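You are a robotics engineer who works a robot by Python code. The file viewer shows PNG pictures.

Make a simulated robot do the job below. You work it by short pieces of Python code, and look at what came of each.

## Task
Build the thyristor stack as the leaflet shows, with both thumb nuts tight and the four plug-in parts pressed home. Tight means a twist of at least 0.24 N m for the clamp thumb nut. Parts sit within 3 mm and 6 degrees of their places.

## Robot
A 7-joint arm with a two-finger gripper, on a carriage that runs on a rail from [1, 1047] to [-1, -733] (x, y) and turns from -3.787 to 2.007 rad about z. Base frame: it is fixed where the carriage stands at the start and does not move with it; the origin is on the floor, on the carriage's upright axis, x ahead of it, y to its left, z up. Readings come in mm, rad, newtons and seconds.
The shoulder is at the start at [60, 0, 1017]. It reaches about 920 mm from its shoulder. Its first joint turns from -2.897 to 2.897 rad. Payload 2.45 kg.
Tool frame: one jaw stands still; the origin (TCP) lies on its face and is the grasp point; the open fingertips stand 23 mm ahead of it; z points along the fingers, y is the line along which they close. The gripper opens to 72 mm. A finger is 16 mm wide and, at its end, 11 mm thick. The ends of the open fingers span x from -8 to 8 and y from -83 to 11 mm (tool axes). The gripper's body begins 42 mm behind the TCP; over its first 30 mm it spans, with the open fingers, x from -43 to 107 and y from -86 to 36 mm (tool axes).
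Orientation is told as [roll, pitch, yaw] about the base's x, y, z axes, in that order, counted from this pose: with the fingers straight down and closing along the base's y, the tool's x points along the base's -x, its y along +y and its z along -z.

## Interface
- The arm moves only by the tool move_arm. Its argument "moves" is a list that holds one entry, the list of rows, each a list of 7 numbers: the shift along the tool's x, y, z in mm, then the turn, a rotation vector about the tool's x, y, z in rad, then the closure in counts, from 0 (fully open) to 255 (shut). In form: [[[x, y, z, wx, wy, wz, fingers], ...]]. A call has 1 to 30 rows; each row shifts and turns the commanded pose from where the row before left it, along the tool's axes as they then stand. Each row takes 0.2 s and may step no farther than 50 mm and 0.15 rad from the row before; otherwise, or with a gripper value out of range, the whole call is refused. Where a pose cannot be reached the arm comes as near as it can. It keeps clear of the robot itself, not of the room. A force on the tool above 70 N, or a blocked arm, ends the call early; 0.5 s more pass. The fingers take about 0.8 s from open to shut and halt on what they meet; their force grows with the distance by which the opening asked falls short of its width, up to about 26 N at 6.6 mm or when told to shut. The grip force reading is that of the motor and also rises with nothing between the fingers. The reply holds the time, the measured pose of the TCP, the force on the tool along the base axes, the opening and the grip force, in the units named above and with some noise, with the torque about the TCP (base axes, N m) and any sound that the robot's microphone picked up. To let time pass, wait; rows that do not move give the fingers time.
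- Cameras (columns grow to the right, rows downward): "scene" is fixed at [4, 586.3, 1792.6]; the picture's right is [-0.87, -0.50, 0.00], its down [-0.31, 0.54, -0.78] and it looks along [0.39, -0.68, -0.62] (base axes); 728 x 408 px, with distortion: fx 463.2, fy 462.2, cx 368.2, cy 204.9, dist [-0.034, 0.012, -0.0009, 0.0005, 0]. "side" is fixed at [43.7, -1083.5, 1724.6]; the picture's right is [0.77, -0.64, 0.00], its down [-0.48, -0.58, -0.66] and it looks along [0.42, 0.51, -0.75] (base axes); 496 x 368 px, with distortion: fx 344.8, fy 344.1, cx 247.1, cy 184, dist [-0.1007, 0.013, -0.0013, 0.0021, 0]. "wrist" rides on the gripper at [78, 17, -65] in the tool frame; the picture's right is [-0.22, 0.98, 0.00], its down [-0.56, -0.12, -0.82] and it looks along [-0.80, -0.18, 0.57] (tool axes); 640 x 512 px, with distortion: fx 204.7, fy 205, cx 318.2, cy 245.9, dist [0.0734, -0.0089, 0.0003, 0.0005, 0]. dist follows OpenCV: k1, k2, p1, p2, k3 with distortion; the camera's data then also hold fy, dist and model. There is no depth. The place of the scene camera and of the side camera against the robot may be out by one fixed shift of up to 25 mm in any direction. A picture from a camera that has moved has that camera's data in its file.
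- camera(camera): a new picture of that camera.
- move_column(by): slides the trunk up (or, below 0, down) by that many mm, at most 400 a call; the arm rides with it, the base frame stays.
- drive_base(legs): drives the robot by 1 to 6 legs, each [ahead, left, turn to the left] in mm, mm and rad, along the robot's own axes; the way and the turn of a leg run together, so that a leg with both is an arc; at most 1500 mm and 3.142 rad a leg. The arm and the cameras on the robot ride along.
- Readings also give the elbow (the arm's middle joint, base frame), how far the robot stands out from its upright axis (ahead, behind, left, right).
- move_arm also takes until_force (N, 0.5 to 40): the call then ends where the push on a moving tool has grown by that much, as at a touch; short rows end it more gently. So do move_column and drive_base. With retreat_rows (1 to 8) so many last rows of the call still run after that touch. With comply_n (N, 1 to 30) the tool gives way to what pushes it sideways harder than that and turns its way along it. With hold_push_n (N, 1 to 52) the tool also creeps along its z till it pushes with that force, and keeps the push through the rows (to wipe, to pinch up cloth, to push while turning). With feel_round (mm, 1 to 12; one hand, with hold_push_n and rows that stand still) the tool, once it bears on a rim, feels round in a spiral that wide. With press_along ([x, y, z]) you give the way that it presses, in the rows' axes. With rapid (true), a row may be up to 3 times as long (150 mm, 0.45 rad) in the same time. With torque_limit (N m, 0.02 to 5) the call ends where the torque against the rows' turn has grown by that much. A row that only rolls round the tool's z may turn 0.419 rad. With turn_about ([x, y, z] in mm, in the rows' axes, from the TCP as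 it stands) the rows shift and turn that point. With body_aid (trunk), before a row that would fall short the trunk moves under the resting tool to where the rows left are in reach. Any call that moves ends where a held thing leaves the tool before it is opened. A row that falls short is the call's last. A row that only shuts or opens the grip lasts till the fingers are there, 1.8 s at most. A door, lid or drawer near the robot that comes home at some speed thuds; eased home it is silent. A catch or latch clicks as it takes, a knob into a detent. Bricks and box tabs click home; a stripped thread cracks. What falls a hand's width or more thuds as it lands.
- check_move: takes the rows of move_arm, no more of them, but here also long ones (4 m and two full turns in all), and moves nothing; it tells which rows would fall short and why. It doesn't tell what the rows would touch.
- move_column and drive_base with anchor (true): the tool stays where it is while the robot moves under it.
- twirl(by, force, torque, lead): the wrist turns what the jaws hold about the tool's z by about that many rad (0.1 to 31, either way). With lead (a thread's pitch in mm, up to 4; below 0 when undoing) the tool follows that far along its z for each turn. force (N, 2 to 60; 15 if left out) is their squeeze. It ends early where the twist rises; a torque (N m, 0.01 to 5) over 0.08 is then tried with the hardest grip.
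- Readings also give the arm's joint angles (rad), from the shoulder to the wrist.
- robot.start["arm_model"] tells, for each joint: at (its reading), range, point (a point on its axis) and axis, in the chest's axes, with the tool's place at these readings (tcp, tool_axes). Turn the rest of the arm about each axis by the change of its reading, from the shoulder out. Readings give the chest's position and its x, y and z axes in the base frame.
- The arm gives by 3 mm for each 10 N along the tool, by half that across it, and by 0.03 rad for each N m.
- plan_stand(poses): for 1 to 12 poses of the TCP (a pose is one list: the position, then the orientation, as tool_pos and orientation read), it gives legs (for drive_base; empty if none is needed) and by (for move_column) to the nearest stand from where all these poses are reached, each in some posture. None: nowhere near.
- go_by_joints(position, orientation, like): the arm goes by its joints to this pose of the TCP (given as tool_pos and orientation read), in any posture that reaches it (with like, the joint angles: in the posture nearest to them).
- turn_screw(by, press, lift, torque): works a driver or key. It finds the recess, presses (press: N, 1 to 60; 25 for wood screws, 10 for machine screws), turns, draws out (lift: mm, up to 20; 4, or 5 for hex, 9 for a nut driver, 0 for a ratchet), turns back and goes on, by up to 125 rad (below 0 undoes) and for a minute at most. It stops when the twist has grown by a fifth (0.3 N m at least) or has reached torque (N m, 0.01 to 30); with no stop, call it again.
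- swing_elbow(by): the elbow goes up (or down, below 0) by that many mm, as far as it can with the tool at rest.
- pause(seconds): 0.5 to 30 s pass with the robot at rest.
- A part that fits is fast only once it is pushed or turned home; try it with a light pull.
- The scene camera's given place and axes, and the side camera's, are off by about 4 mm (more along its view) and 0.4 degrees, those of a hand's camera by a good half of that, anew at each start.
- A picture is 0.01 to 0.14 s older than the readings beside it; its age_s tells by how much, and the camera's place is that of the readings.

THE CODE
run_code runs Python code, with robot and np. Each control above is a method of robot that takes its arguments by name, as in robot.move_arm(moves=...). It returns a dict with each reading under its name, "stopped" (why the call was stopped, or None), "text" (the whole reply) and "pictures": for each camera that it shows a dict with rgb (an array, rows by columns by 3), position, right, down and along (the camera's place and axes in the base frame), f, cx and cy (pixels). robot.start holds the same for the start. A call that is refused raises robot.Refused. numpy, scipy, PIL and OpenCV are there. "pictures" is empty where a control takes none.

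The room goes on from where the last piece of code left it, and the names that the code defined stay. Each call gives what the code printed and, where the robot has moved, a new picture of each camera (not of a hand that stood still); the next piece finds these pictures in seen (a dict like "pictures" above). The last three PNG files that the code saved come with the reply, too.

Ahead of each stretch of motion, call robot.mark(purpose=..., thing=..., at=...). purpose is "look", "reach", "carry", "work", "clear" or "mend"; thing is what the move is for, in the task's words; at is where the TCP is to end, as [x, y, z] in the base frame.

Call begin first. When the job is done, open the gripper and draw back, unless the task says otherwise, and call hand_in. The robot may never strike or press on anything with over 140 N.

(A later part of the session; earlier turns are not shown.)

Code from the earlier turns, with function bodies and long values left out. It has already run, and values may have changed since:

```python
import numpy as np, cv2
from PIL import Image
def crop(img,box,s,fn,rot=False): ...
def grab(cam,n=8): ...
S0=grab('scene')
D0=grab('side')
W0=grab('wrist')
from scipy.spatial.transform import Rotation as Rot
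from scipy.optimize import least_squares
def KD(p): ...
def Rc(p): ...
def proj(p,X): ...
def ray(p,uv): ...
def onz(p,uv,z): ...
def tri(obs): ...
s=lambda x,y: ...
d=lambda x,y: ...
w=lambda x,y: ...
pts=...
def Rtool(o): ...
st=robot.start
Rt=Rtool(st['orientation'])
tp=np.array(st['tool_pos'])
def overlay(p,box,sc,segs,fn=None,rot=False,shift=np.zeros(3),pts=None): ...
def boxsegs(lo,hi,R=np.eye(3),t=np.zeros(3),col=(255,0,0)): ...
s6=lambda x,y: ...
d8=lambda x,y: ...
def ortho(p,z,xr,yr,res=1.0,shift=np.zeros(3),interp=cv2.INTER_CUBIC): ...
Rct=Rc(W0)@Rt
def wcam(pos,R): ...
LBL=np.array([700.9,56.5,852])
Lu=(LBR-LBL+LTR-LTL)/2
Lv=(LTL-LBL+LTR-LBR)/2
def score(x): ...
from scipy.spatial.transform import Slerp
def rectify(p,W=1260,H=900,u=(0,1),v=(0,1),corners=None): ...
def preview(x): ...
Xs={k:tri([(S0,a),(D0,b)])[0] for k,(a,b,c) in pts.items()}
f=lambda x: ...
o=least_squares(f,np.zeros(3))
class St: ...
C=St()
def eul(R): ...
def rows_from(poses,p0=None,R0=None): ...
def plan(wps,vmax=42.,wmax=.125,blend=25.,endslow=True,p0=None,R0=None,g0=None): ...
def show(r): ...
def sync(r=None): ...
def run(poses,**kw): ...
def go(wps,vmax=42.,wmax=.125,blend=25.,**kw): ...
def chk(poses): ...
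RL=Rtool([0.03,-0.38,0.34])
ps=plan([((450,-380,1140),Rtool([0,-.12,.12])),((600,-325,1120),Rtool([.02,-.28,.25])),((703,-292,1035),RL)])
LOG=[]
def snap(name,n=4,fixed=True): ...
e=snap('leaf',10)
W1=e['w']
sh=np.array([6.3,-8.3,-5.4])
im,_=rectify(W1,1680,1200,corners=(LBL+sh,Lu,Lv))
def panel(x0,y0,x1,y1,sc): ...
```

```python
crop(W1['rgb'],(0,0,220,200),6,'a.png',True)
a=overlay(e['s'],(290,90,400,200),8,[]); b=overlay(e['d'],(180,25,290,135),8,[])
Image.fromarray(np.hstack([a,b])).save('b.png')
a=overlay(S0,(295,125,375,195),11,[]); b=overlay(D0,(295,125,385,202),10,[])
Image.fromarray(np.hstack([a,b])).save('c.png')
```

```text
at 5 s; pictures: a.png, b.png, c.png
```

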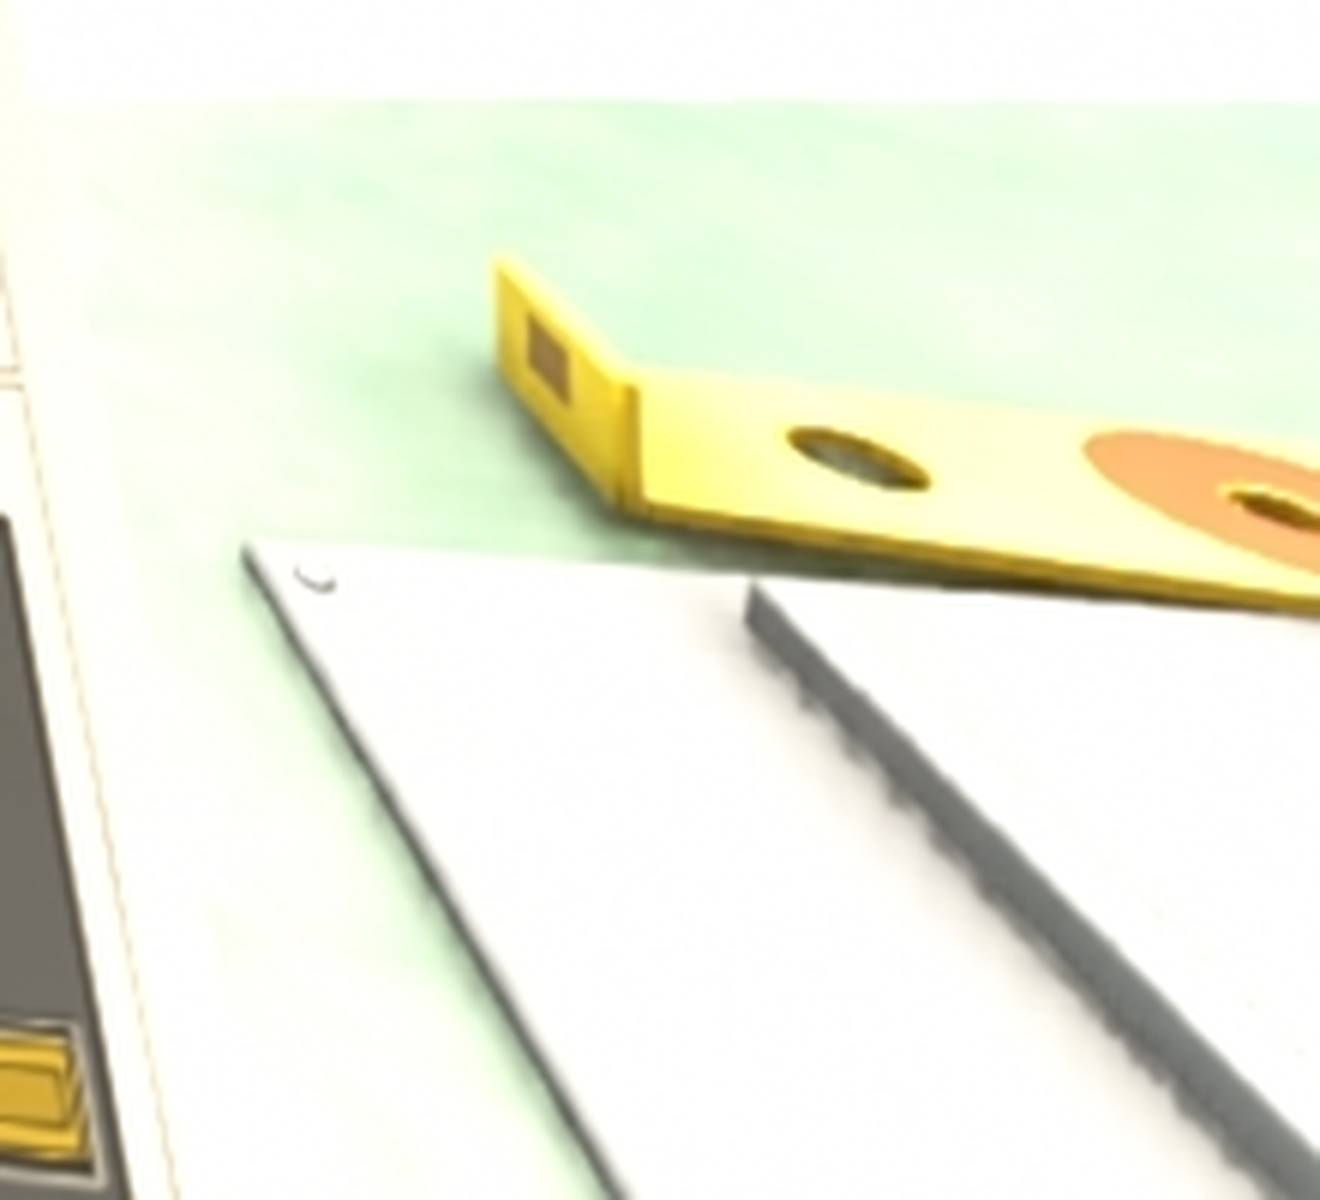

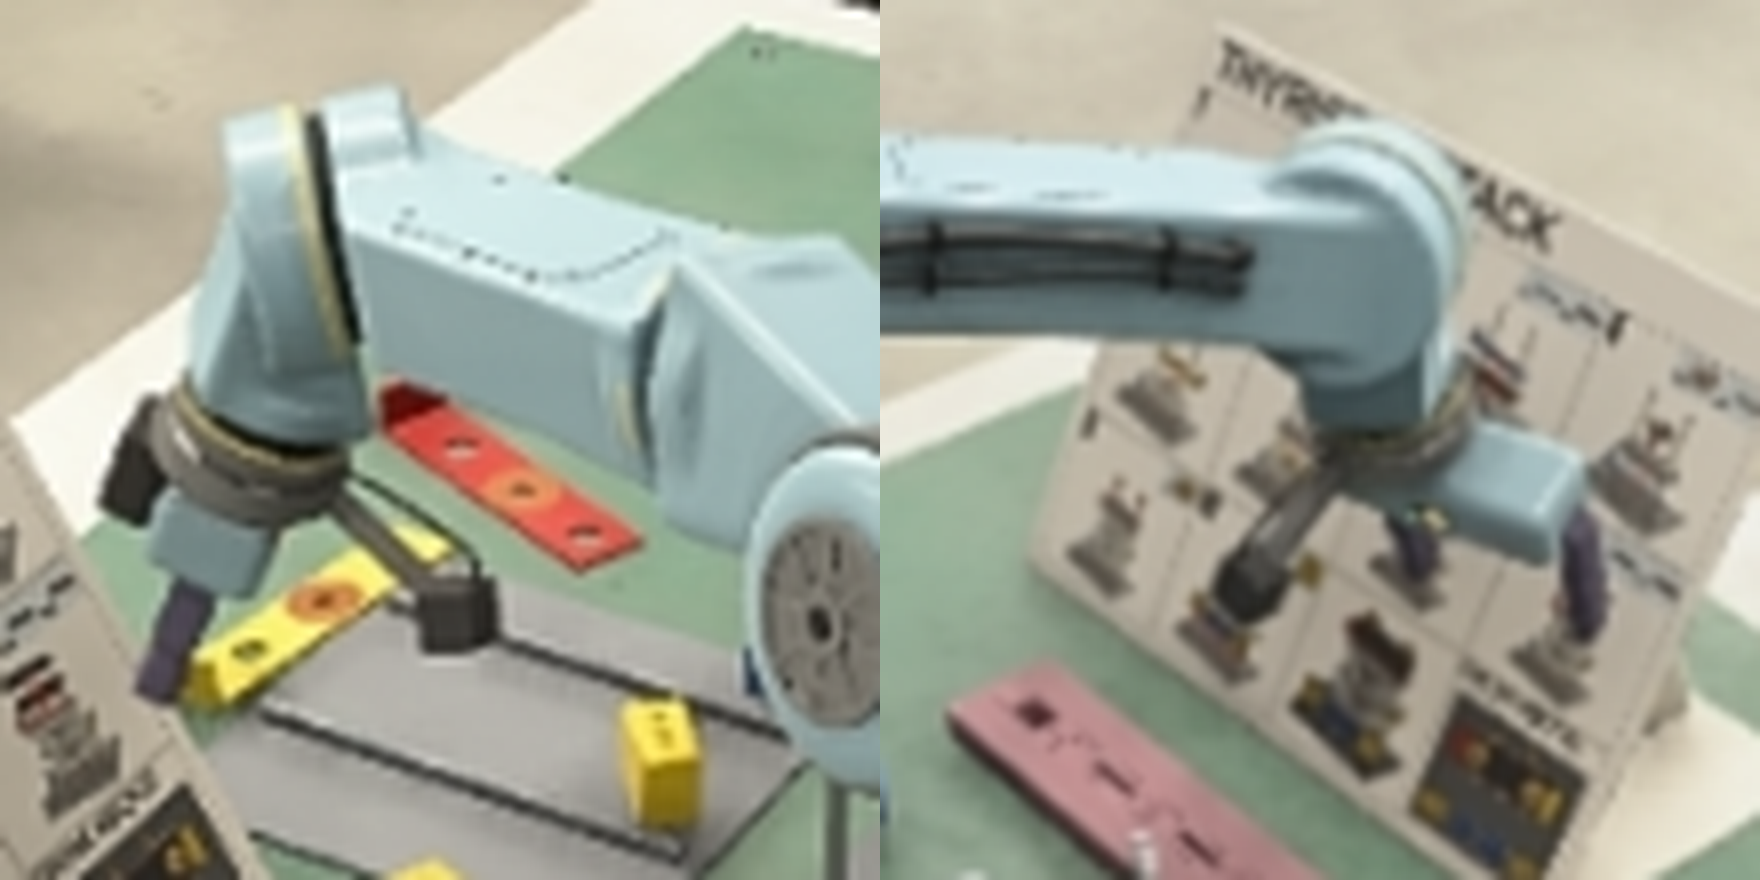

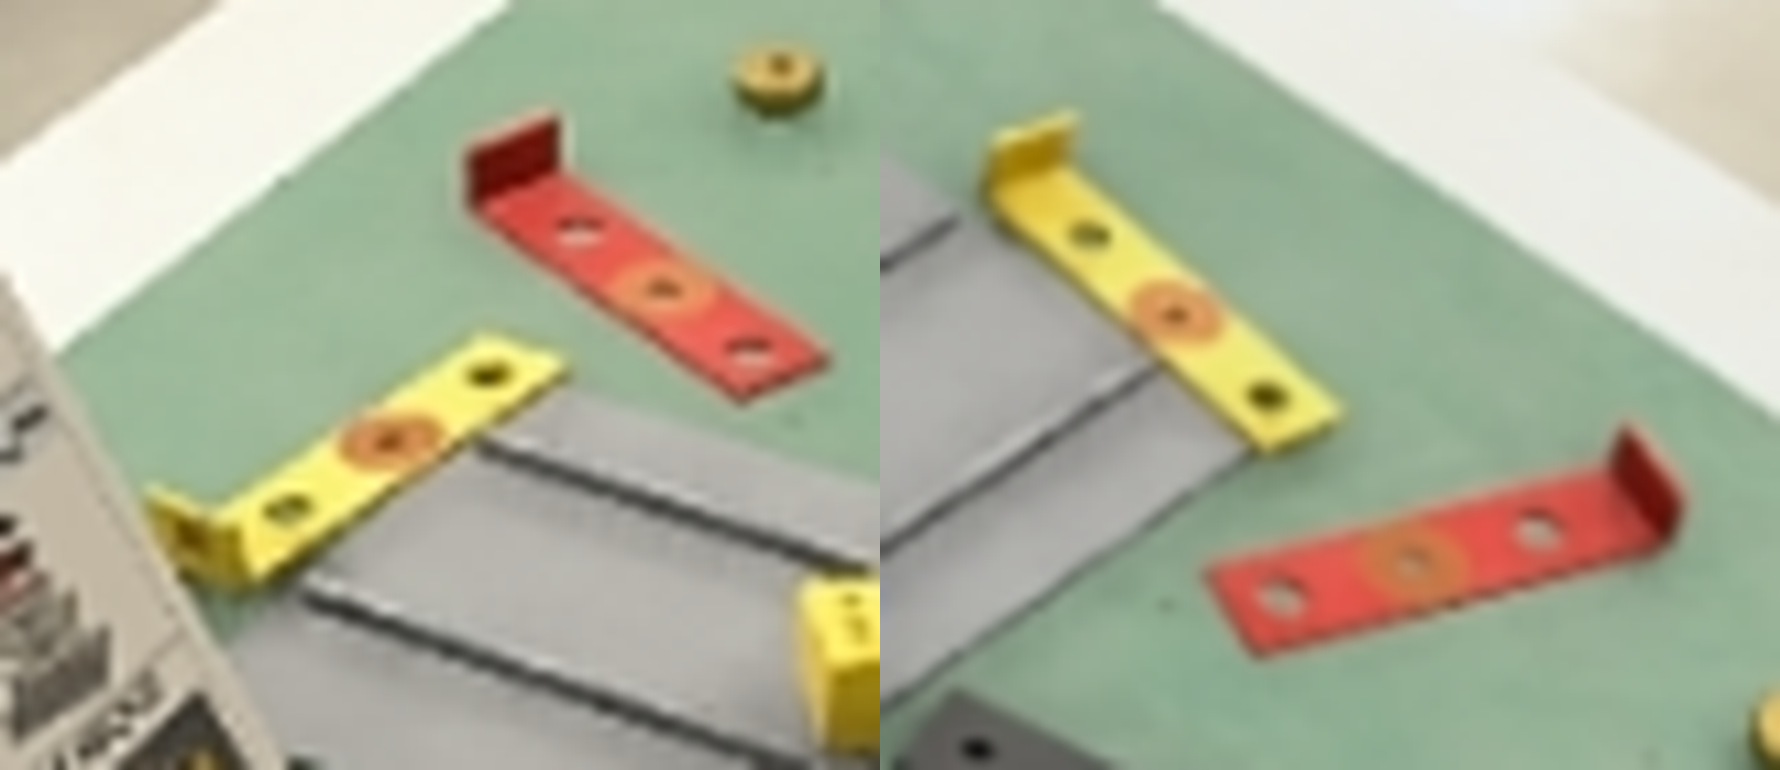

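```python
robot.mark(purpose='reach',thing='first sleeve',at=[648,-945,1000])
r=robot.drive_base(legs=[[0,-700,0]]); show(r); print(r['robot x, y, heading'],r['chest position'],r['joint angles'])
sync(r)
e=snap('drv')
```

```text
t 8.5 pos [708.4, -984.6, 1032.8] ori [0.029, -0.38, 0.343] F [0.0, -0.5, -0.2]  T [-0.05, 0.02, -0.03] open 71.9 gf 0.1 stop: None
[-1.2, -692.5, 0.004] [-1.4, -693.1, 1017.1] [0.607, 0.929, 0.264, 0.869, -0.278, 1.318, -1.213]
cam in tool [ 76.14  18.23 -63.93] [-0.      0.001  -0.0019]
at 9 s; pictures: scene, wrist, side
```

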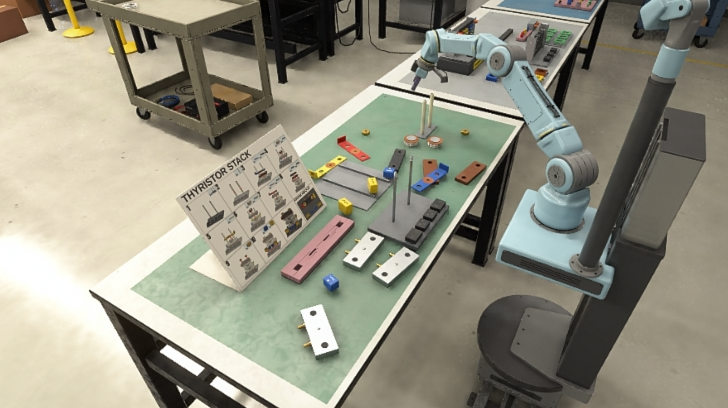

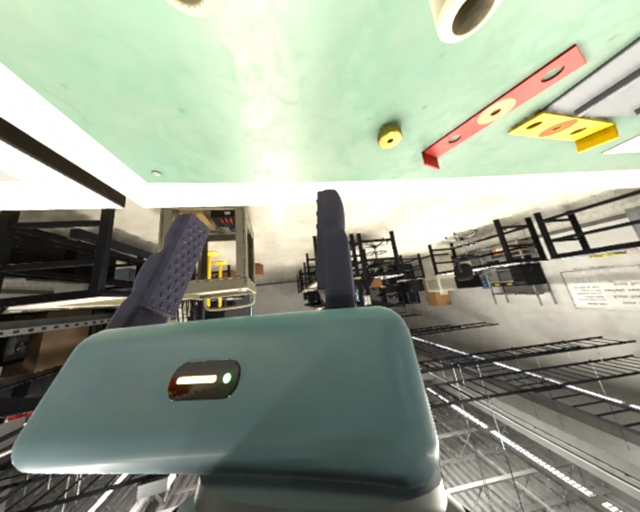

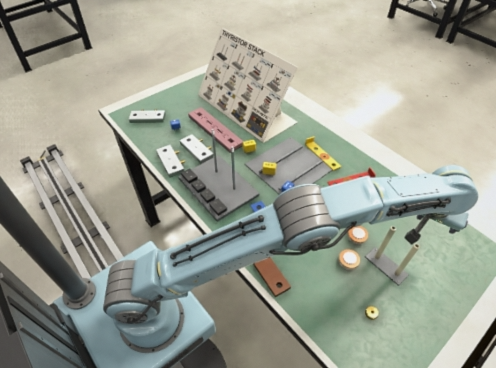

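```python
AM=st['arm_model']
def fk(q,chest=np.zeros(3),hd=0.,links=False):
    T=np.eye(4); out=[]
    for i in range(7):
        a=np.array(AM['axis'][i]); a/=np.linalg.norm(a); p=np.array(AM['point'][i])
        out.append(T[:3,:3]@p+T[:3,3])
        Ri=Rot.from_rotvec(a*(q[i]-AM['at'][i])).as_matrix(); Ti=np.eye(4); Ti[:3,:3]=Ri; Ti[:3,3]=p-Ri@p; T=T@Ti
    H=Rot.from_euler('z',hd).as_matrix()
    P_=H@(T[:3,:3]@AM['tcp']+T[:3,3])+chest; R_=H@T[:3,:3]@np.array(AM['tool_axes']).T
    if links: return P_,R_,[H@o_+chest for o_ in out]
    return P_,R_
for L_ in LOG:
    r=L_['r']; W=L_['w']; Rw=Rc(W).T@Rct
    P_,R_=fk(r['joint angles'],np.array(r['chest position']),r['robot x, y, heading'][2])
    print(L_['name'],'tool',r['tool_pos'],r['orientation'],'| cam',W['position']-Rw@[78,17,-65],np.round(eul(Rw),4).tolist(),'| fk',P_,np.round(eul(R_),4).tolist(),r['chest axes'][0],r['chest position'],r['robot x, y, heading'])
```

```text
start tool [292.0, -425.7, 1102.5] [0.001, 0.002, 0.0] | cam [ 292.07 -423.03 1103.43] [0.001, 0.002, 0.0] | fk [ 291.63 -422.96 1101.89] [0.0006, 0.0009, -0.0026] [1.0, 0.0, 0.0] [-0.1, 1.4, 1016.4] [1.0, 2.2, -0.002]
leaf tool [709.6, -297.1, 1031.6] [0.03, -0.38, 0.334] | cam [ 708.37 -297.75 1033.18] [0.0301, -0.3775, 0.3379] | fk [ 708.33 -297.12 1032.69] [0.0294, -0.3809, 0.3349] [1.0, 0.0, 0.0001] [-0.2, 1.3, 1016.4] [1.0, 2.2, -0.002]
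drv tool [708.4, -984.6, 1032.8] [0.029, -0.38, 0.343] | cam [ 709.91 -982.56 1032.45] [0.0283, -0.379, 0.345] | fk [ 708.21 -987.35 1032.38] [0.0308, -0.3795, 0.3388] [1.0, 0.0077, 0.0] [-1.4, -693.1, 1017.1] [-1.2, -692.5, 0.004]
at 9 s; pictures: none, as the robot has not moved
```

```python
print(onz(e['w'],(474,12),993.5),onz(e['w'],(390,139),856),onz(e['w'],(553,73),844.5))
# best estimate of present (commanded) pose
C.p=np.array([708.9,-984.3,1032.5]); C.R=Rtool([0.0295,-0.3797,0.343])
def Ry(psi): return Rtool([0,0,psi])
def cnt(mm): return 255*(1-mm/72.)
ps=plan([((680,-962,1046),Rtool([0.015,-.2,.18]),cnt(55)),((648,-940,1036),Ry(0),cnt(36))]); chk(ps)
run(ps); e=snap('presl1')
crop(e['w']['rgb'],(200,40,440,260),5,'a.png')
```

```text
[ 649.46 -945.13  993.5 ] [ 847.55 -838.71  856.  ] [ 767.71 -685.25  844.5 ]
6 every row is in reach
t 10.2 pos [647.8, -941.4, 1036.0] ori [0.0, -0.003, 0.001] F [0.0, 0.4, 0.4]  T [-0.01, 0.03, -0.02] open 36.2 gf 0.0 stop: None
   >> ["joints allow a turn about the tool's z of: [5.236, -2.443]"]
   err [-0.2 -1.4  0. ] [ 0.    -0.003  0.001] q [0.417, 0.796, 0.026, 1.063, -0.464, 1.524, -0.833]
cam in tool [ 78.18  18.28 -66.33] [ 0.0003  0.0023 -0.003 ]
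at 10 s; pictures: scene, wrist, side, a.png
```

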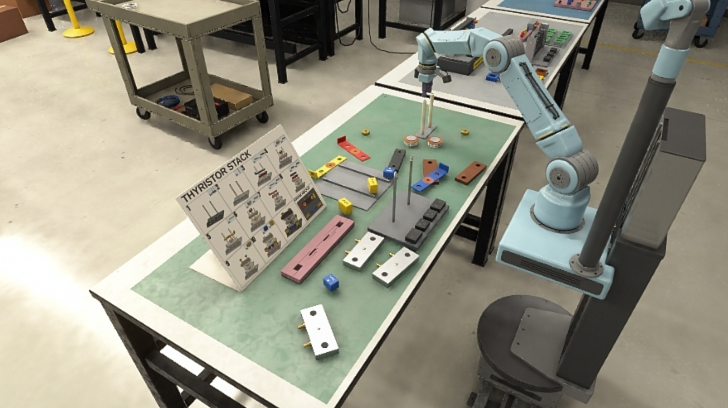

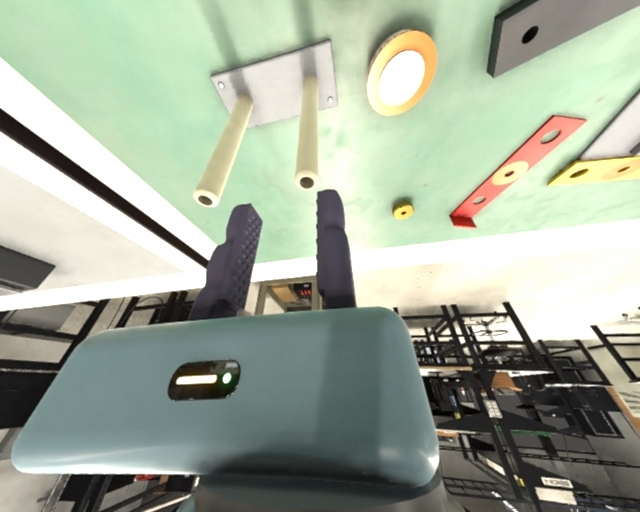

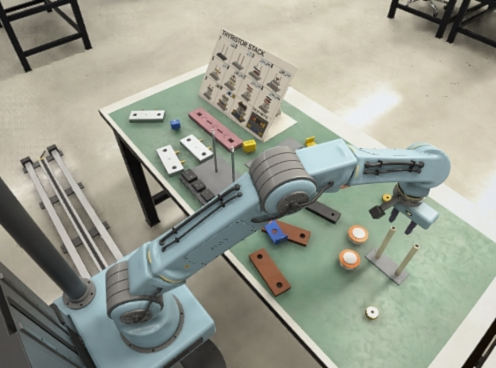

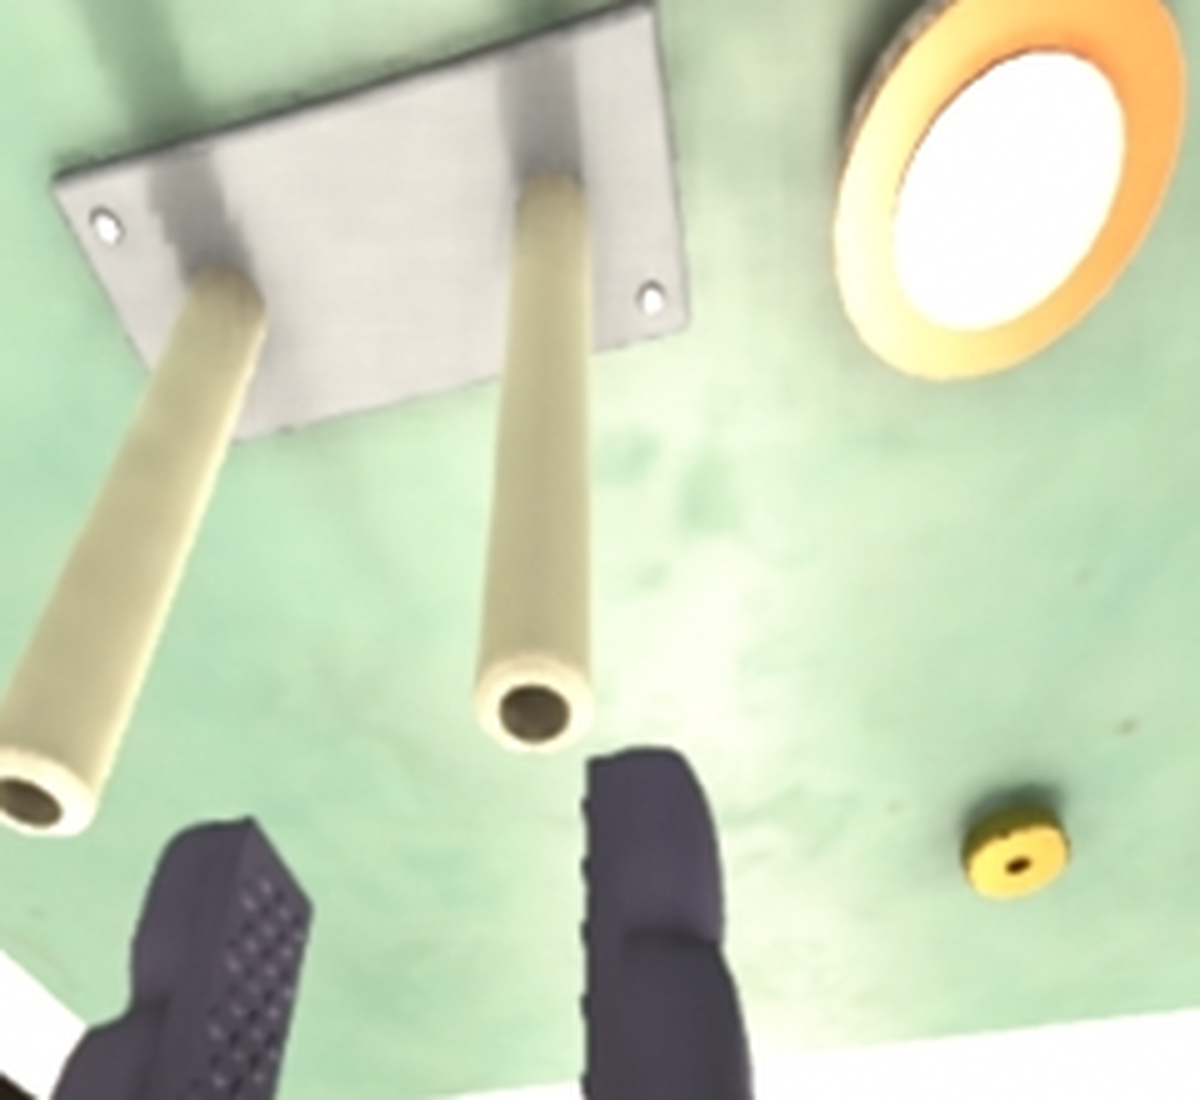

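```python
def zoom(p,c,half,sc,marks=None):
    x0,y0=int(round(c[0]))-half,int(round(c[1]))-half
    im=np.array(Image.fromarray(p['rgb']).crop((x0,y0,x0+2*half,y0+2*half)).resize((2*half*sc,2*half*sc),Image.BICUBIC)).copy()
    for k in range(2*half):
        if (x0+k)%5==0:
            X=int((k+.5)*sc); cv2.line(im,(X,0),(X,6),(255,0,0),1); cv2.putText(im,str(x0+k),(X-12,18),0,.38,(255,0,0),1)
        if (y0+k)%5==0:
            Y=int((k+.5)*sc); cv2.line(im,(0,Y),(6,Y),(255,0,0),1); cv2.putText(im,str(y0+k),(8,Y+4),0,.38,(255,0,0),1)
    if marks is not None:
        for m in np.atleast_2d(marks):
            cv2.drawMarker(im,(int(round((m[0]-x0+.5)*sc-.5)),int(round((m[1]-y0+.5)*sc-.5))),(0,255,255),cv2.MARKER_CROSS,9,1)
    return im
HE=np.zeros(6)  # hand-eye correction: translation (tool), rotation (tool)
def tcam(he=None):
    he=HE if he is None else he
    M=Rct@Rot.from_rotvec(he[3:]).as_matrix().T
    return dict(W0,position=np.array([78,17,-65.])+he[:3],right=M[0],down=M[1],along=M[2])
def wc(pic,pos,R,he=None):
    t=tcam(he); M=Rc(t)@R.T
    return dict(pic,position=np.array(pos)+R@t['position'],right=M[0],down=M[1],along=M[2])
t=tcam()
W3=e['w']
ims=[]
for pic,op in ((LOG[2]['w'],71.9),(W3,36.2)):
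    m=proj(t,[(8,-op,23),(-8,-op,23),(8,0,23),(8,0,-20),(8,-op,-20),(-8,-op,-20),(8,11,23),(8,-op-11,23)])
    print(m)
    ims.append(np.hstack([zoom(pic,m[:2].mean(0),20,14,m),zoom(pic,m[2]+[8,8],20,14,m)]))
Image.fromarray(np.vstack(ims)).save('a.png')
```

```text
[[195.77 208.06]
 [213.59 225.66]
 [315.88 187.33]
 [315.25 256.09]
 [163.3  274.76]
 [189.06 288.2 ]
 [336.44 183.51]
 [178.81 210.81]]
[[252.99 198.5 ]
 [265.37 217.7 ]
 [315.88 187.33]
 [315.25 256.09]
 [235.37 265.82]
 [252.72 281.03]
 [336.44 183.51]
 [234.95 201.57]]
at 10 s; pictures: a.png
```

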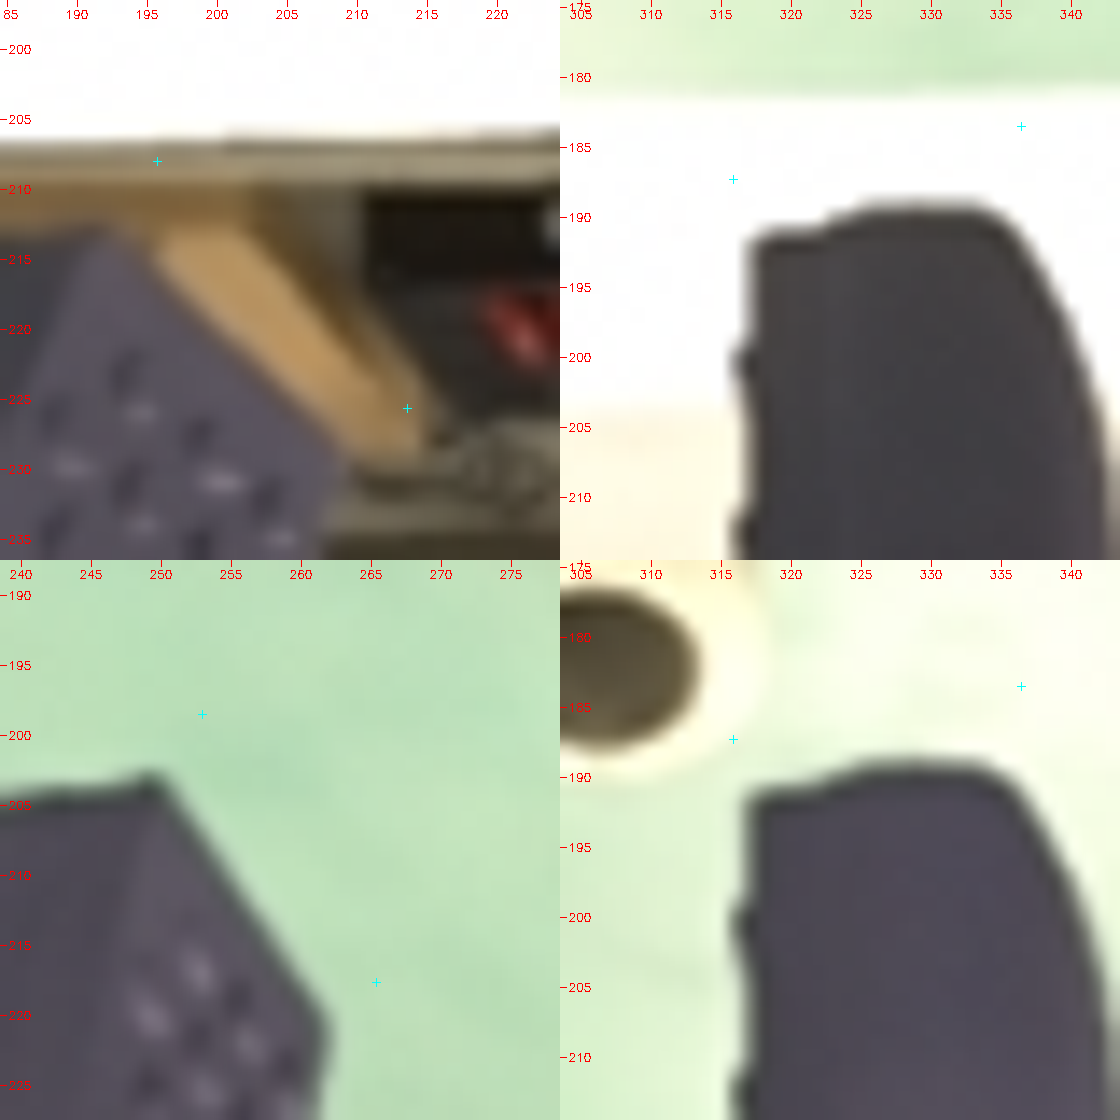

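```python
from scipy.ndimage import map_coordinates
def samp(img,uv):
    return np.stack([map_coordinates(img[:,:,k],[uv[...,1],uv[...,0]],order=3,mode='nearest',prefilter=False) for k in range(3)],-1)
from scipy.ndimage import spline_filter
def prep(p):
    if 'sp' not in p: p['sp']=np.stack([spline_filter(p['rgb'][:,:,k].astype(float),3) for k in range(3)],-1)
    return p['sp']
def find_edges(p,uv,nrm,search,minc=6,pol=None):
    ts=np.arange(-search-.5,search+.51,.125)
    pr=samp(prep(p),uv[:,None,:]+ts[None,:,None]*nrm[:,None,:])
    df=pr[:,8:]-pr[:,:-8]; g=np.linalg.norm(df,axis=2); tt=ts[4:-4]
    if pol is not None:
        sgn=df.sum(2)*pol[:,None]; g=np.where((pol[:,None]==0)|(sgn>0),g,0)
    k=(g*np.exp(-(tt/(1.6*search))**2)).argmax(1); i=np.arange(len(uv))
    gm=g[i,k]; w_=np.maximum(g-0.6*gm[:,None],0)*(np.abs(tt[None]-tt[k][:,None])<=1.0)
    off=(w_*tt).sum(1)/np.maximum(w_.sum(1),1e-9)
    ok=(gm>minc)&(k>0)&(k<len(tt)-1)&(uv[:,0]>1)&(uv[:,1]>1)&(uv[:,0]<p['rgb'].shape[1]-2)&(uv[:,1]<p['rgb'].shape[0]-2)
    return off,ok,gm
def circ(c,r,R=np.eye(3),a0=0,a1=2*np.pi,n=28,pol=0):
    a=a0+(a1-a0)*(np.arange(n)+.5)/n; c=np.array(c,float)
    return (c+r*np.stack([np.cos(a),np.sin(a),0*a],1)@R.T, np.stack([-np.sin(a),np.cos(a),0*a],1)@R.T, np.full(n,pol))
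def line(a,b,n=12,m=.06,pol=0):
    a=np.array(a,float);b=np.array(b,float); u=np.linspace(m,1-m,n)[:,None]
    return (a+u*(b-a),np.repeat(((b-a)/np.linalg.norm(b-a))[None],n,0),np.full(n,pol))
def cyl(cam,a,b,r,n=12,m=.03,sides=(1,-1)):
    a=np.array(a,float);b=np.array(b,float); ax=(b-a)/np.linalg.norm(b-a)
    v=cam['position']-a; v=v-ax*(v@ax); D=np.linalg.norm(v); v/=D; s_=np.cross(ax,v); k=r/D
    return [line(a+r*(k*v+sg*np.sqrt(1-k*k)*s_),b+r*(k*v+sg*np.sqrt(1-k*k)*s_),n,m) for sg in sides]
def gmask(op):
    m=np.ones((512,640),np.uint8); t=tcam()
    cv2.fillPoly(m,[np.array([(6,472),(48,383),(88,331),(250,311),(387,301),(409,316),(444,440),(444,512),(0,512)],np.int32)],0)
    cv2.fillPoly(m,[np.array([(314,187),(336,186),(346,200),(347,228),(358,312),(314,312)],np.int32)],0)
    import itertools
    P_=[(x,-op-y,z) for x in (-9,9) for (y,z) in ((-.5,24),(12,24),(15,-5),(17,-45),(-.5,-45))]
    cv2.fillConvexPoly(m,cv2.convexHull(np.round(proj(t,P_)).astype(np.int32)),0)
    return m
def efit(model,x0,sig,searches=(4,2.5,1.5,1.2),fn=None,view=None,minc=6,verbose=True):
    """model(x)-> list of (cam, curves, mask)"""
    x0=np.array(x0,float); x=x0.copy(); sig=np.array(sig,float)
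    def ev(x):
        out=[]
        for cam,cs,mk in model(x):
            X=np.vstack([c[0] for c in cs]); T=np.vstack([c[1] for c in cs]); pol=np.concatenate([c[2] for c in cs]); out.append((cam,X,T,pol,mk))
        return out
    for se in searches:
        tg=[]
        for cam,X,T,pol,mk in ev(x):
            uv=proj(cam,X); tn=proj(cam,X+.1*T)-uv; tn/=np.linalg.norm(tn,axis=1)[:,None]; nr=np.stack([-tn[:,1],tn[:,0]],1)
            off,ok,gm=find_edges(cam,uv,nr,se,minc,pol)
            if mk is not None:
                ii=np.clip(np.round(uv),0,[mk.shape[1]-1,mk.shape[0]-1]).astype(int); ok&=mk[ii[:,1],ii[:,0]]>0
            tg.append((uv+off[:,None]*nr,nr,ok))
        def f(x):
            return np.concatenate([(((proj(cam,X)-q)*nr).sum(1))[ok]/.3 for (cam,X,T,pol,mk),(q,nr,ok) in zip(ev(x),tg)])
        wts=None
        for it in range(4):
            r_=f(x); wts=1/np.sqrt(1+(r_/(1.2*max(1,se/1.5)))**2) if it else np.ones_like(r_)
            o=least_squares(lambda z:np.r_[f(x0+z*sig)*wts,z],(x-x0)/sig,diff_step=None); x=x0+o.x*sig
    cov=np.linalg.inv(o.jac.T@o.jac); sd=np.sqrt(np.diag(cov))*sig; r_=f(x)*.3
    if verbose: print('fit',np.array2string(x,precision=3),'\n sd',np.array2string(sd,precision=3),'n',len(r_),'med',np.median(np.abs(r_)).round(2))
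    if fn:
        ims=[]
        for (cam,X,T,pol,mk),(q,nr,ok) in zip(ev(x),tg):
            uv=proj(cam,X); H_,W_=cam['rgb'].shape[:2]
            vis=(uv[:,0]>0)&(uv[:,0]<W_)&(uv[:,1]>0)&(uv[:,1]<H_)
            lo=np.maximum(uv[vis].min(0)-12,0).astype(int); hi=np.minimum(uv[vis].max(0)+12,[W_,H_]).astype(int)
            sc=min(900/(hi[1]-lo[1]),(1700/len(tg))/(hi[0]-lo[0]),12)
            im=np.array(Image.fromarray(cam['rgb']).crop((*lo,*hi)).resize((int((hi[0]-lo[0])*sc),int((hi[1]-lo[1])*sc)),Image.BICUBIC)).copy()
            for u_,k in zip(uv,ok):
                c=((u_+.5-lo)*sc-.5)*16; cv2.circle(im,(int(c[0]),int(c[1])),24,(255,0,0) if k else (0,0,255),-1,cv2.LINE_AA,4)
            ims.append(im)
        Hh=max(i.shape[0] for i in ims); Image.fromarray(np.hstack([np.pad(i,((0,Hh-i.shape[0]),(0,4),(0,0))) for i in ims])).save(fn)
    return x
# hand-eye from pad corners: unknown translation, pad recess, pad half width
def fhe(z):
    t=tcam(np.r_[z[:3],0,0,0]); rc,hw=z[3],z[4]
    P_=[(hw,-71.9-rc,22.5),(-hw,-71.9-rc,22.5),(hw,-36.2-rc,22.5),(-hw,-36.2-rc,22.5),(hw,rc,22.5)]
    return np.r_[((proj(t,P_)-[(192.5,212.3),(209.8,229.5),(250,202.3),(262.3,221),(316.9,190.8)])/.3).ravel(),z[:3]/2.,(rc-.7)/.6,(hw-8)/.7]
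o=least_squares(fhe,np.r_[0,0,0,.5,8]); print(o.x,o.fun); HE=np.r_[o.x[:3],0,0,0]
prep(W3); cam=wc(W3,C.p,C.R); mk=gmask(36.2)
def m_sl(x):
    a=x[:3]; b=a+[x[3],-70.,0]; ro,ri=x[4],x[5]; cs=[]
    for c,tl in ((a,x[6:8]),(b,x[8:10])):
        bot=c+[tl[0],tl[1],-150]
        cs+=[circ(c,ri)]+cyl(cam,c,bot,ro,14)
    return [(cam,cs,mk)]
a0=onz(cam,(306.8,182.2),993.5); print(a0,onz(cam,(206,200),993.5))
x=efit(m_sl,np.r_[a0,0,7,4.3,0,0,0,0],[3,3,3,2,1,1,.5,.5,.5,.5],fn='a.png')
```

```text
[-0.01  0.44  2.25  0.97  7.78] [-1.02 -0.68  0.96 -1.61 -0.23  1.1   0.41  0.33  0.05  0.54 -0.01  0.22  1.13  0.45 -0.31]
[ 648.71 -947.48  993.5 ] [  648.61 -1017.2    993.5 ]
fit [ 648.636 -947.843  993.678   -0.204    7.214    4.219    0.111   -1.351   -0.537   -0.114] 
 sd [0.114 0.073 0.126 0.083 0.04  0.031 0.457 0.203 0.323 0.381] n 112 med 0.14
at 10 s; pictures: a.png
```

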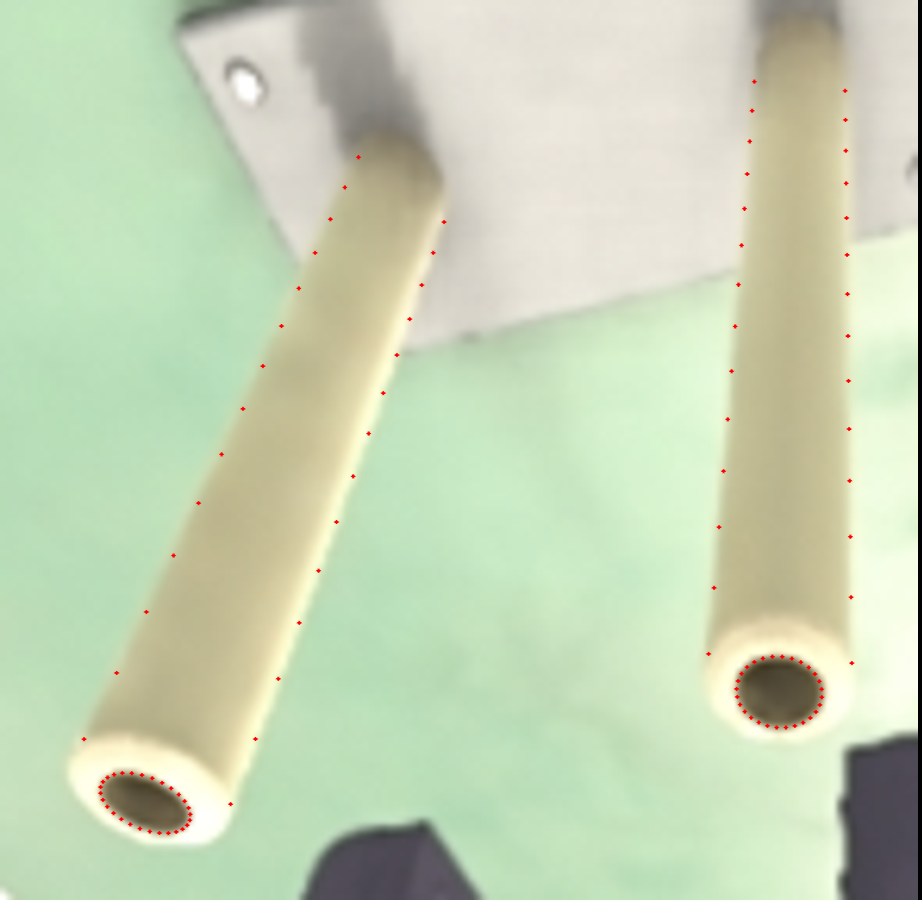

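```python
SL1=x[:3].copy(); SL2=SL1+[x[3],-70,0]
def grip(g=255,**kw): return run([(C.p.copy(),C.R.copy(),g)],**kw)
gy=SL1[1]+7.2
robot.mark(purpose='reach',thing='first sleeve',at=[648.6,gy,994.7])
R0=Ry(0)
run([(np.array([648.4,gy+2.5,1026]),R0,cnt(32)),(np.array([648.6,gy+2.8,1008]),R0,cnt(28)),(np.array([648.6,gy+2.2,997]),R0,cnt(24)),(np.array([648.6,gy+.2,994.7]),R0,cnt(22))])
grip(255)
e=snap('gripsl1',fixed=False); crop(e['w']['rgb'],(220,40,420,320),4,'a.png')
```

```text
t 11.6 pos [649.2, -940.8, 994.6] ori [0.0, -0.003, 0.001] F [0.2, 0.2, 0.4]  T [-0.02, 0.01, -0.03] open 22.5 gf 0.1 stop: None
   >> ["joints allow a turn about the tool's z of: [5.236, -2.443]"]
   err [ 0.6  -0.36 -0.1 ] [ 0.    -0.003  0.001] q [0.421, 0.829, 0.031, 1.129, -0.422, 1.398, -0.782]
t 12.2 pos [649.3, -940.9, 994.7] ori [0.0, -0.003, 0.001] F [-0.4, -0.8, 0.1] [0.15, 0.21, 0.13] T [-0.01, -0.02, 0.0] open 13.9 gf 26.3 stop: None
   >> ["joints allow a turn about the tool's z of: [5.236, -2.443]"]
   err [ 0.7  -0.46  0.  ] [ 0.    -0.003  0.001] q [0.421, 0.829, 0.031, 1.129, -0.422, 1.398, -0.782]
cam in tool [ 76.39  17.48 -65.13] [-0.      0.0029 -0.002 ]
at 12 s; pictures: scene, wrist, side, a.png
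```

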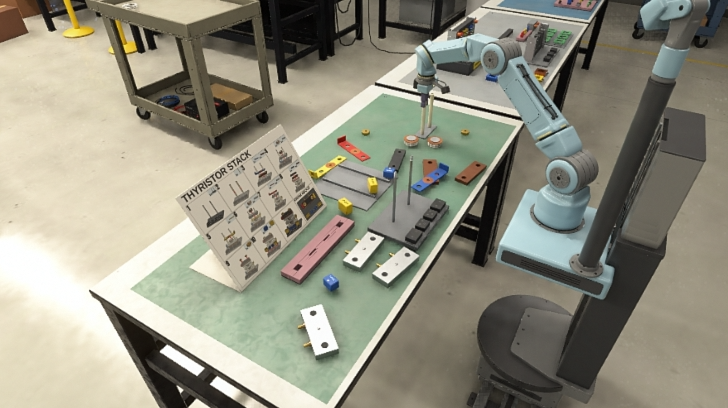

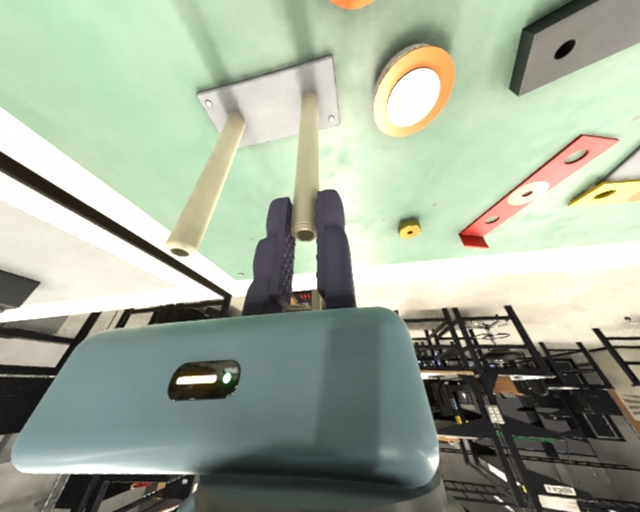

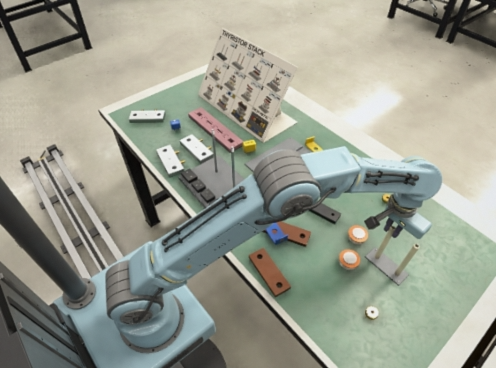

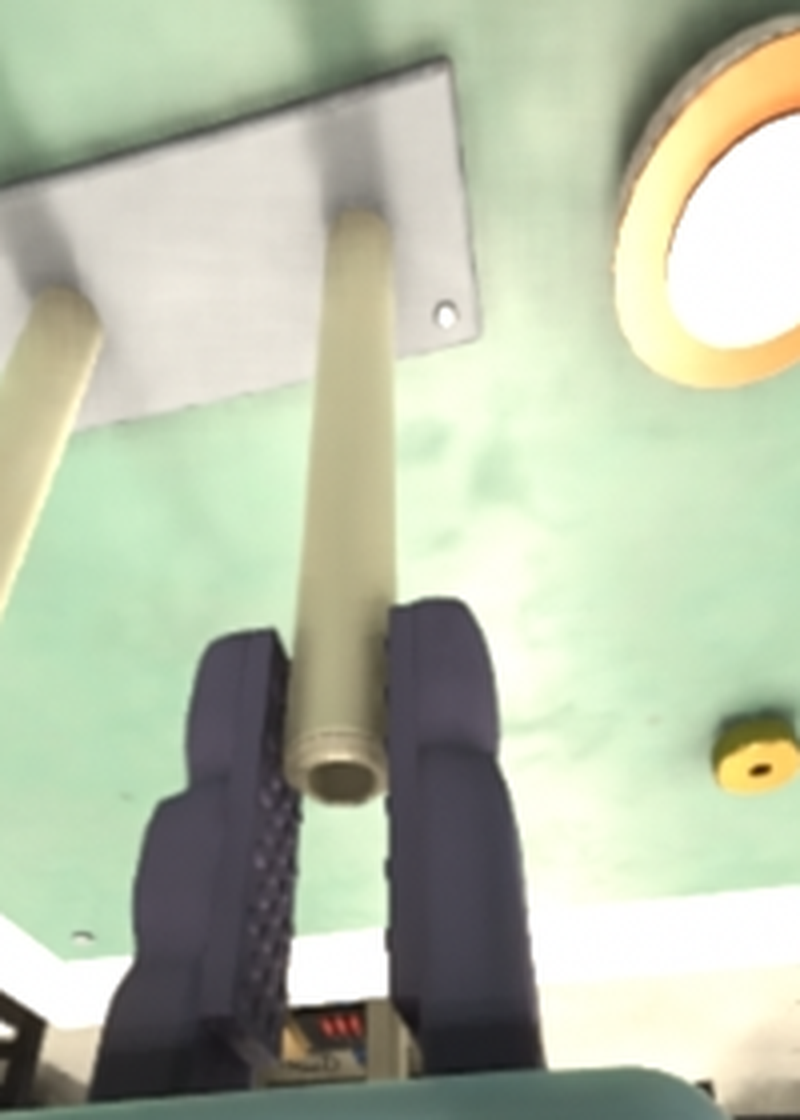

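```python
robot.mark(purpose='carry',thing='first sleeve',at=[484.5,-484.8,1011])
p0=C.p.copy()
ps=plan([(p0+[0,0,158],None),((600,-820,1205),None),((490,-520,1218),None),((484.5,-484.8,1205),None)],blend=18); chk(ps)
run(ps); e=snap('presrod1',6)
crop(e['w']['rgb'],(230,20,450,200),6,'a.png')
```

```text
17 every row is in reach
t 16.0 pos [484.6, -485.0, 1207.3] ori [-0.002, -0.002, 0.001] F [-0.6, 0.8, -1.4]  T [-0.02, -0.03, 0.0] open 13.9 gf 26.0 stop: None
   >> ["joints allow a turn about the tool's z of: [3.142, -3.142]"]
   err [ 0.1 -0.2  2.3] [-0.002 -0.002  0.001] q [-0.319, 0.281, 0.169, 1.435, -0.572, 1.716, -0.028]
cam in tool [ 76.45  15.84 -65.88] [-0.0014  0.0013 -0.0023]
at 16 s; pictures: scene, wrist, side, a.png
```

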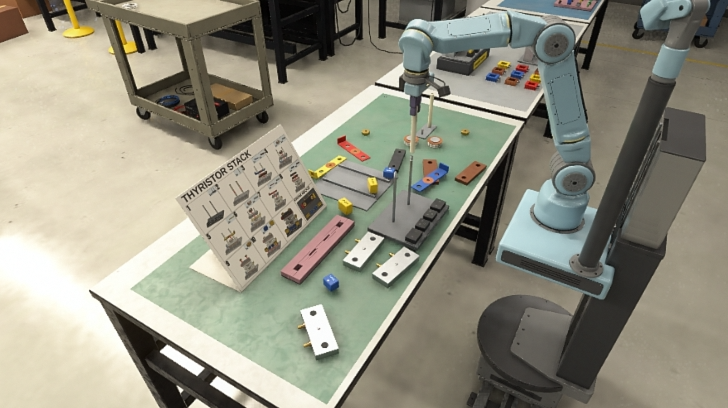

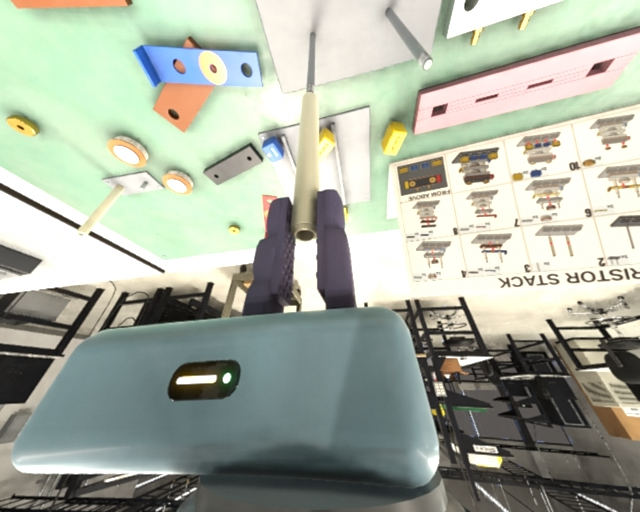

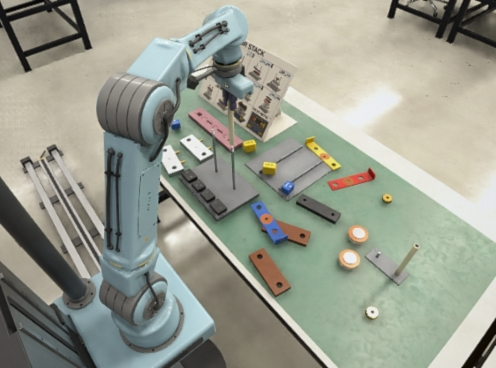

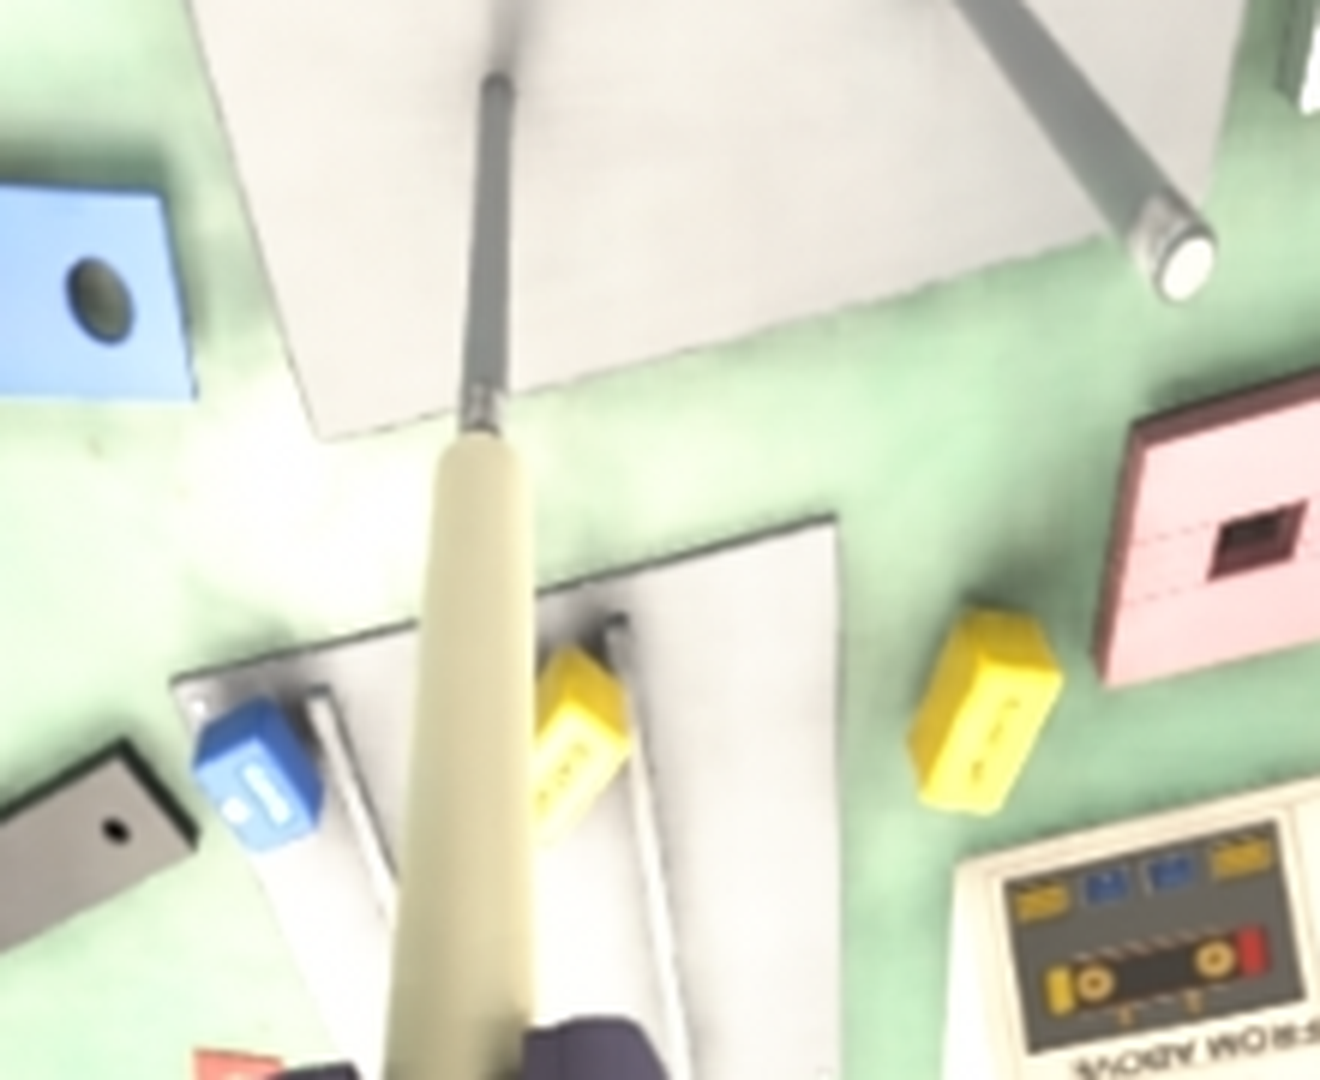

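```python
SH=np.array([6.1,-5.5,-5.2])
def fx(p): 
    q=dict(p); q['position']=p['position']+SH; prep(q); return q
RODL=np.array([486.3,-390.9]); RODR=np.array([484.5,-491.8]); ZB=860.7; ZT=1046.2
def rel_sleeve(e,rod,zbot,slxy,show=True,rodz=(900,1025)):
    cams=[('w',wc(e['w'],C.p,C.R),gmask(14)),('s',fx(e['s']),None),('d',fx(e['d']),None)]
    A=[];b=[];ims=[]
    for nm,cam,mk in cams:
        prep(cam)
        v=np.r_[rod-cam['position'][:2],0]; v/=np.linalg.norm(v); n=np.array([-v[1],v[0],0])
        def m(x):
            a=np.r_[rod,rodz[1]]+n*x[0]; bb=np.r_[rod,rodz[0]]+n*(x[0]+x[1])
            c=np.r_[slxy,zbot+8]+n*x[2]; dd=np.r_[slxy,zbot+118]+n*(x[2]+x[3])
            return [(cam,cyl(cam,a,bb,x[4],30)+cyl(cam,c,dd,x[5],30),mk)]
        x=efit(m,[0,0,0,0,4,7],[4,1,4,2,.7,.7],searches=(2.5,1.5,1.,1.),fn='t_%s.png'%nm,verbose=False)
        rt=x[0]-x[1]*(ZT-rodz[1])/(rodz[1]-rodz[0]); sb=x[2]-x[3]*8/110
        off=n[:2]@(slxy-rod)+sb-rt
        print(nm,'n',n[:2],'x',x,'sleeve-rod',round(off,2)); wt=3 if nm=='w' else 1
        A.append(n[:2]*wt); b.append(off*wt); ims.append(np.array(Image.open('t_%s.png'%nm)))
    Hh=max(i.shape[0] for i in ims); Image.fromarray(np.hstack([np.pad(i,((0,Hh-i.shape[0]),(0,4),(0,0))) for i in ims])).save('a.png')
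    import os
    for nm in 'wsd': os.remove('t_%s.png'%nm)
    sol=np.linalg.lstsq(np.array(A),np.array(b),rcond=None)[0]; print('sleeve minus rod',sol,'res',np.array(A)@sol-b); return sol
off=rel_sleeve(e,RODR,C.p[2]-151,C.p[:2]+[0,-7])
```

```text
w n [0.3  0.95] x [-1.08 -0.43 -0.27 -0.12  3.73  7.29] sleeve-rod 0.75
s n [0.91 0.4 ] x [-1.46 -0.03 -2.21  1.3   3.58  8.13] sleeve-rod -0.86
d n [-0.81  0.59] x [-0.53 -0.02  1.89 -2.59  3.89  6.94] sleeve-rod 2.61
sleeve minus rod [-1.9   1.41] res [ 0.09 -0.31 -0.24]
at 16 s; pictures: a.png
```

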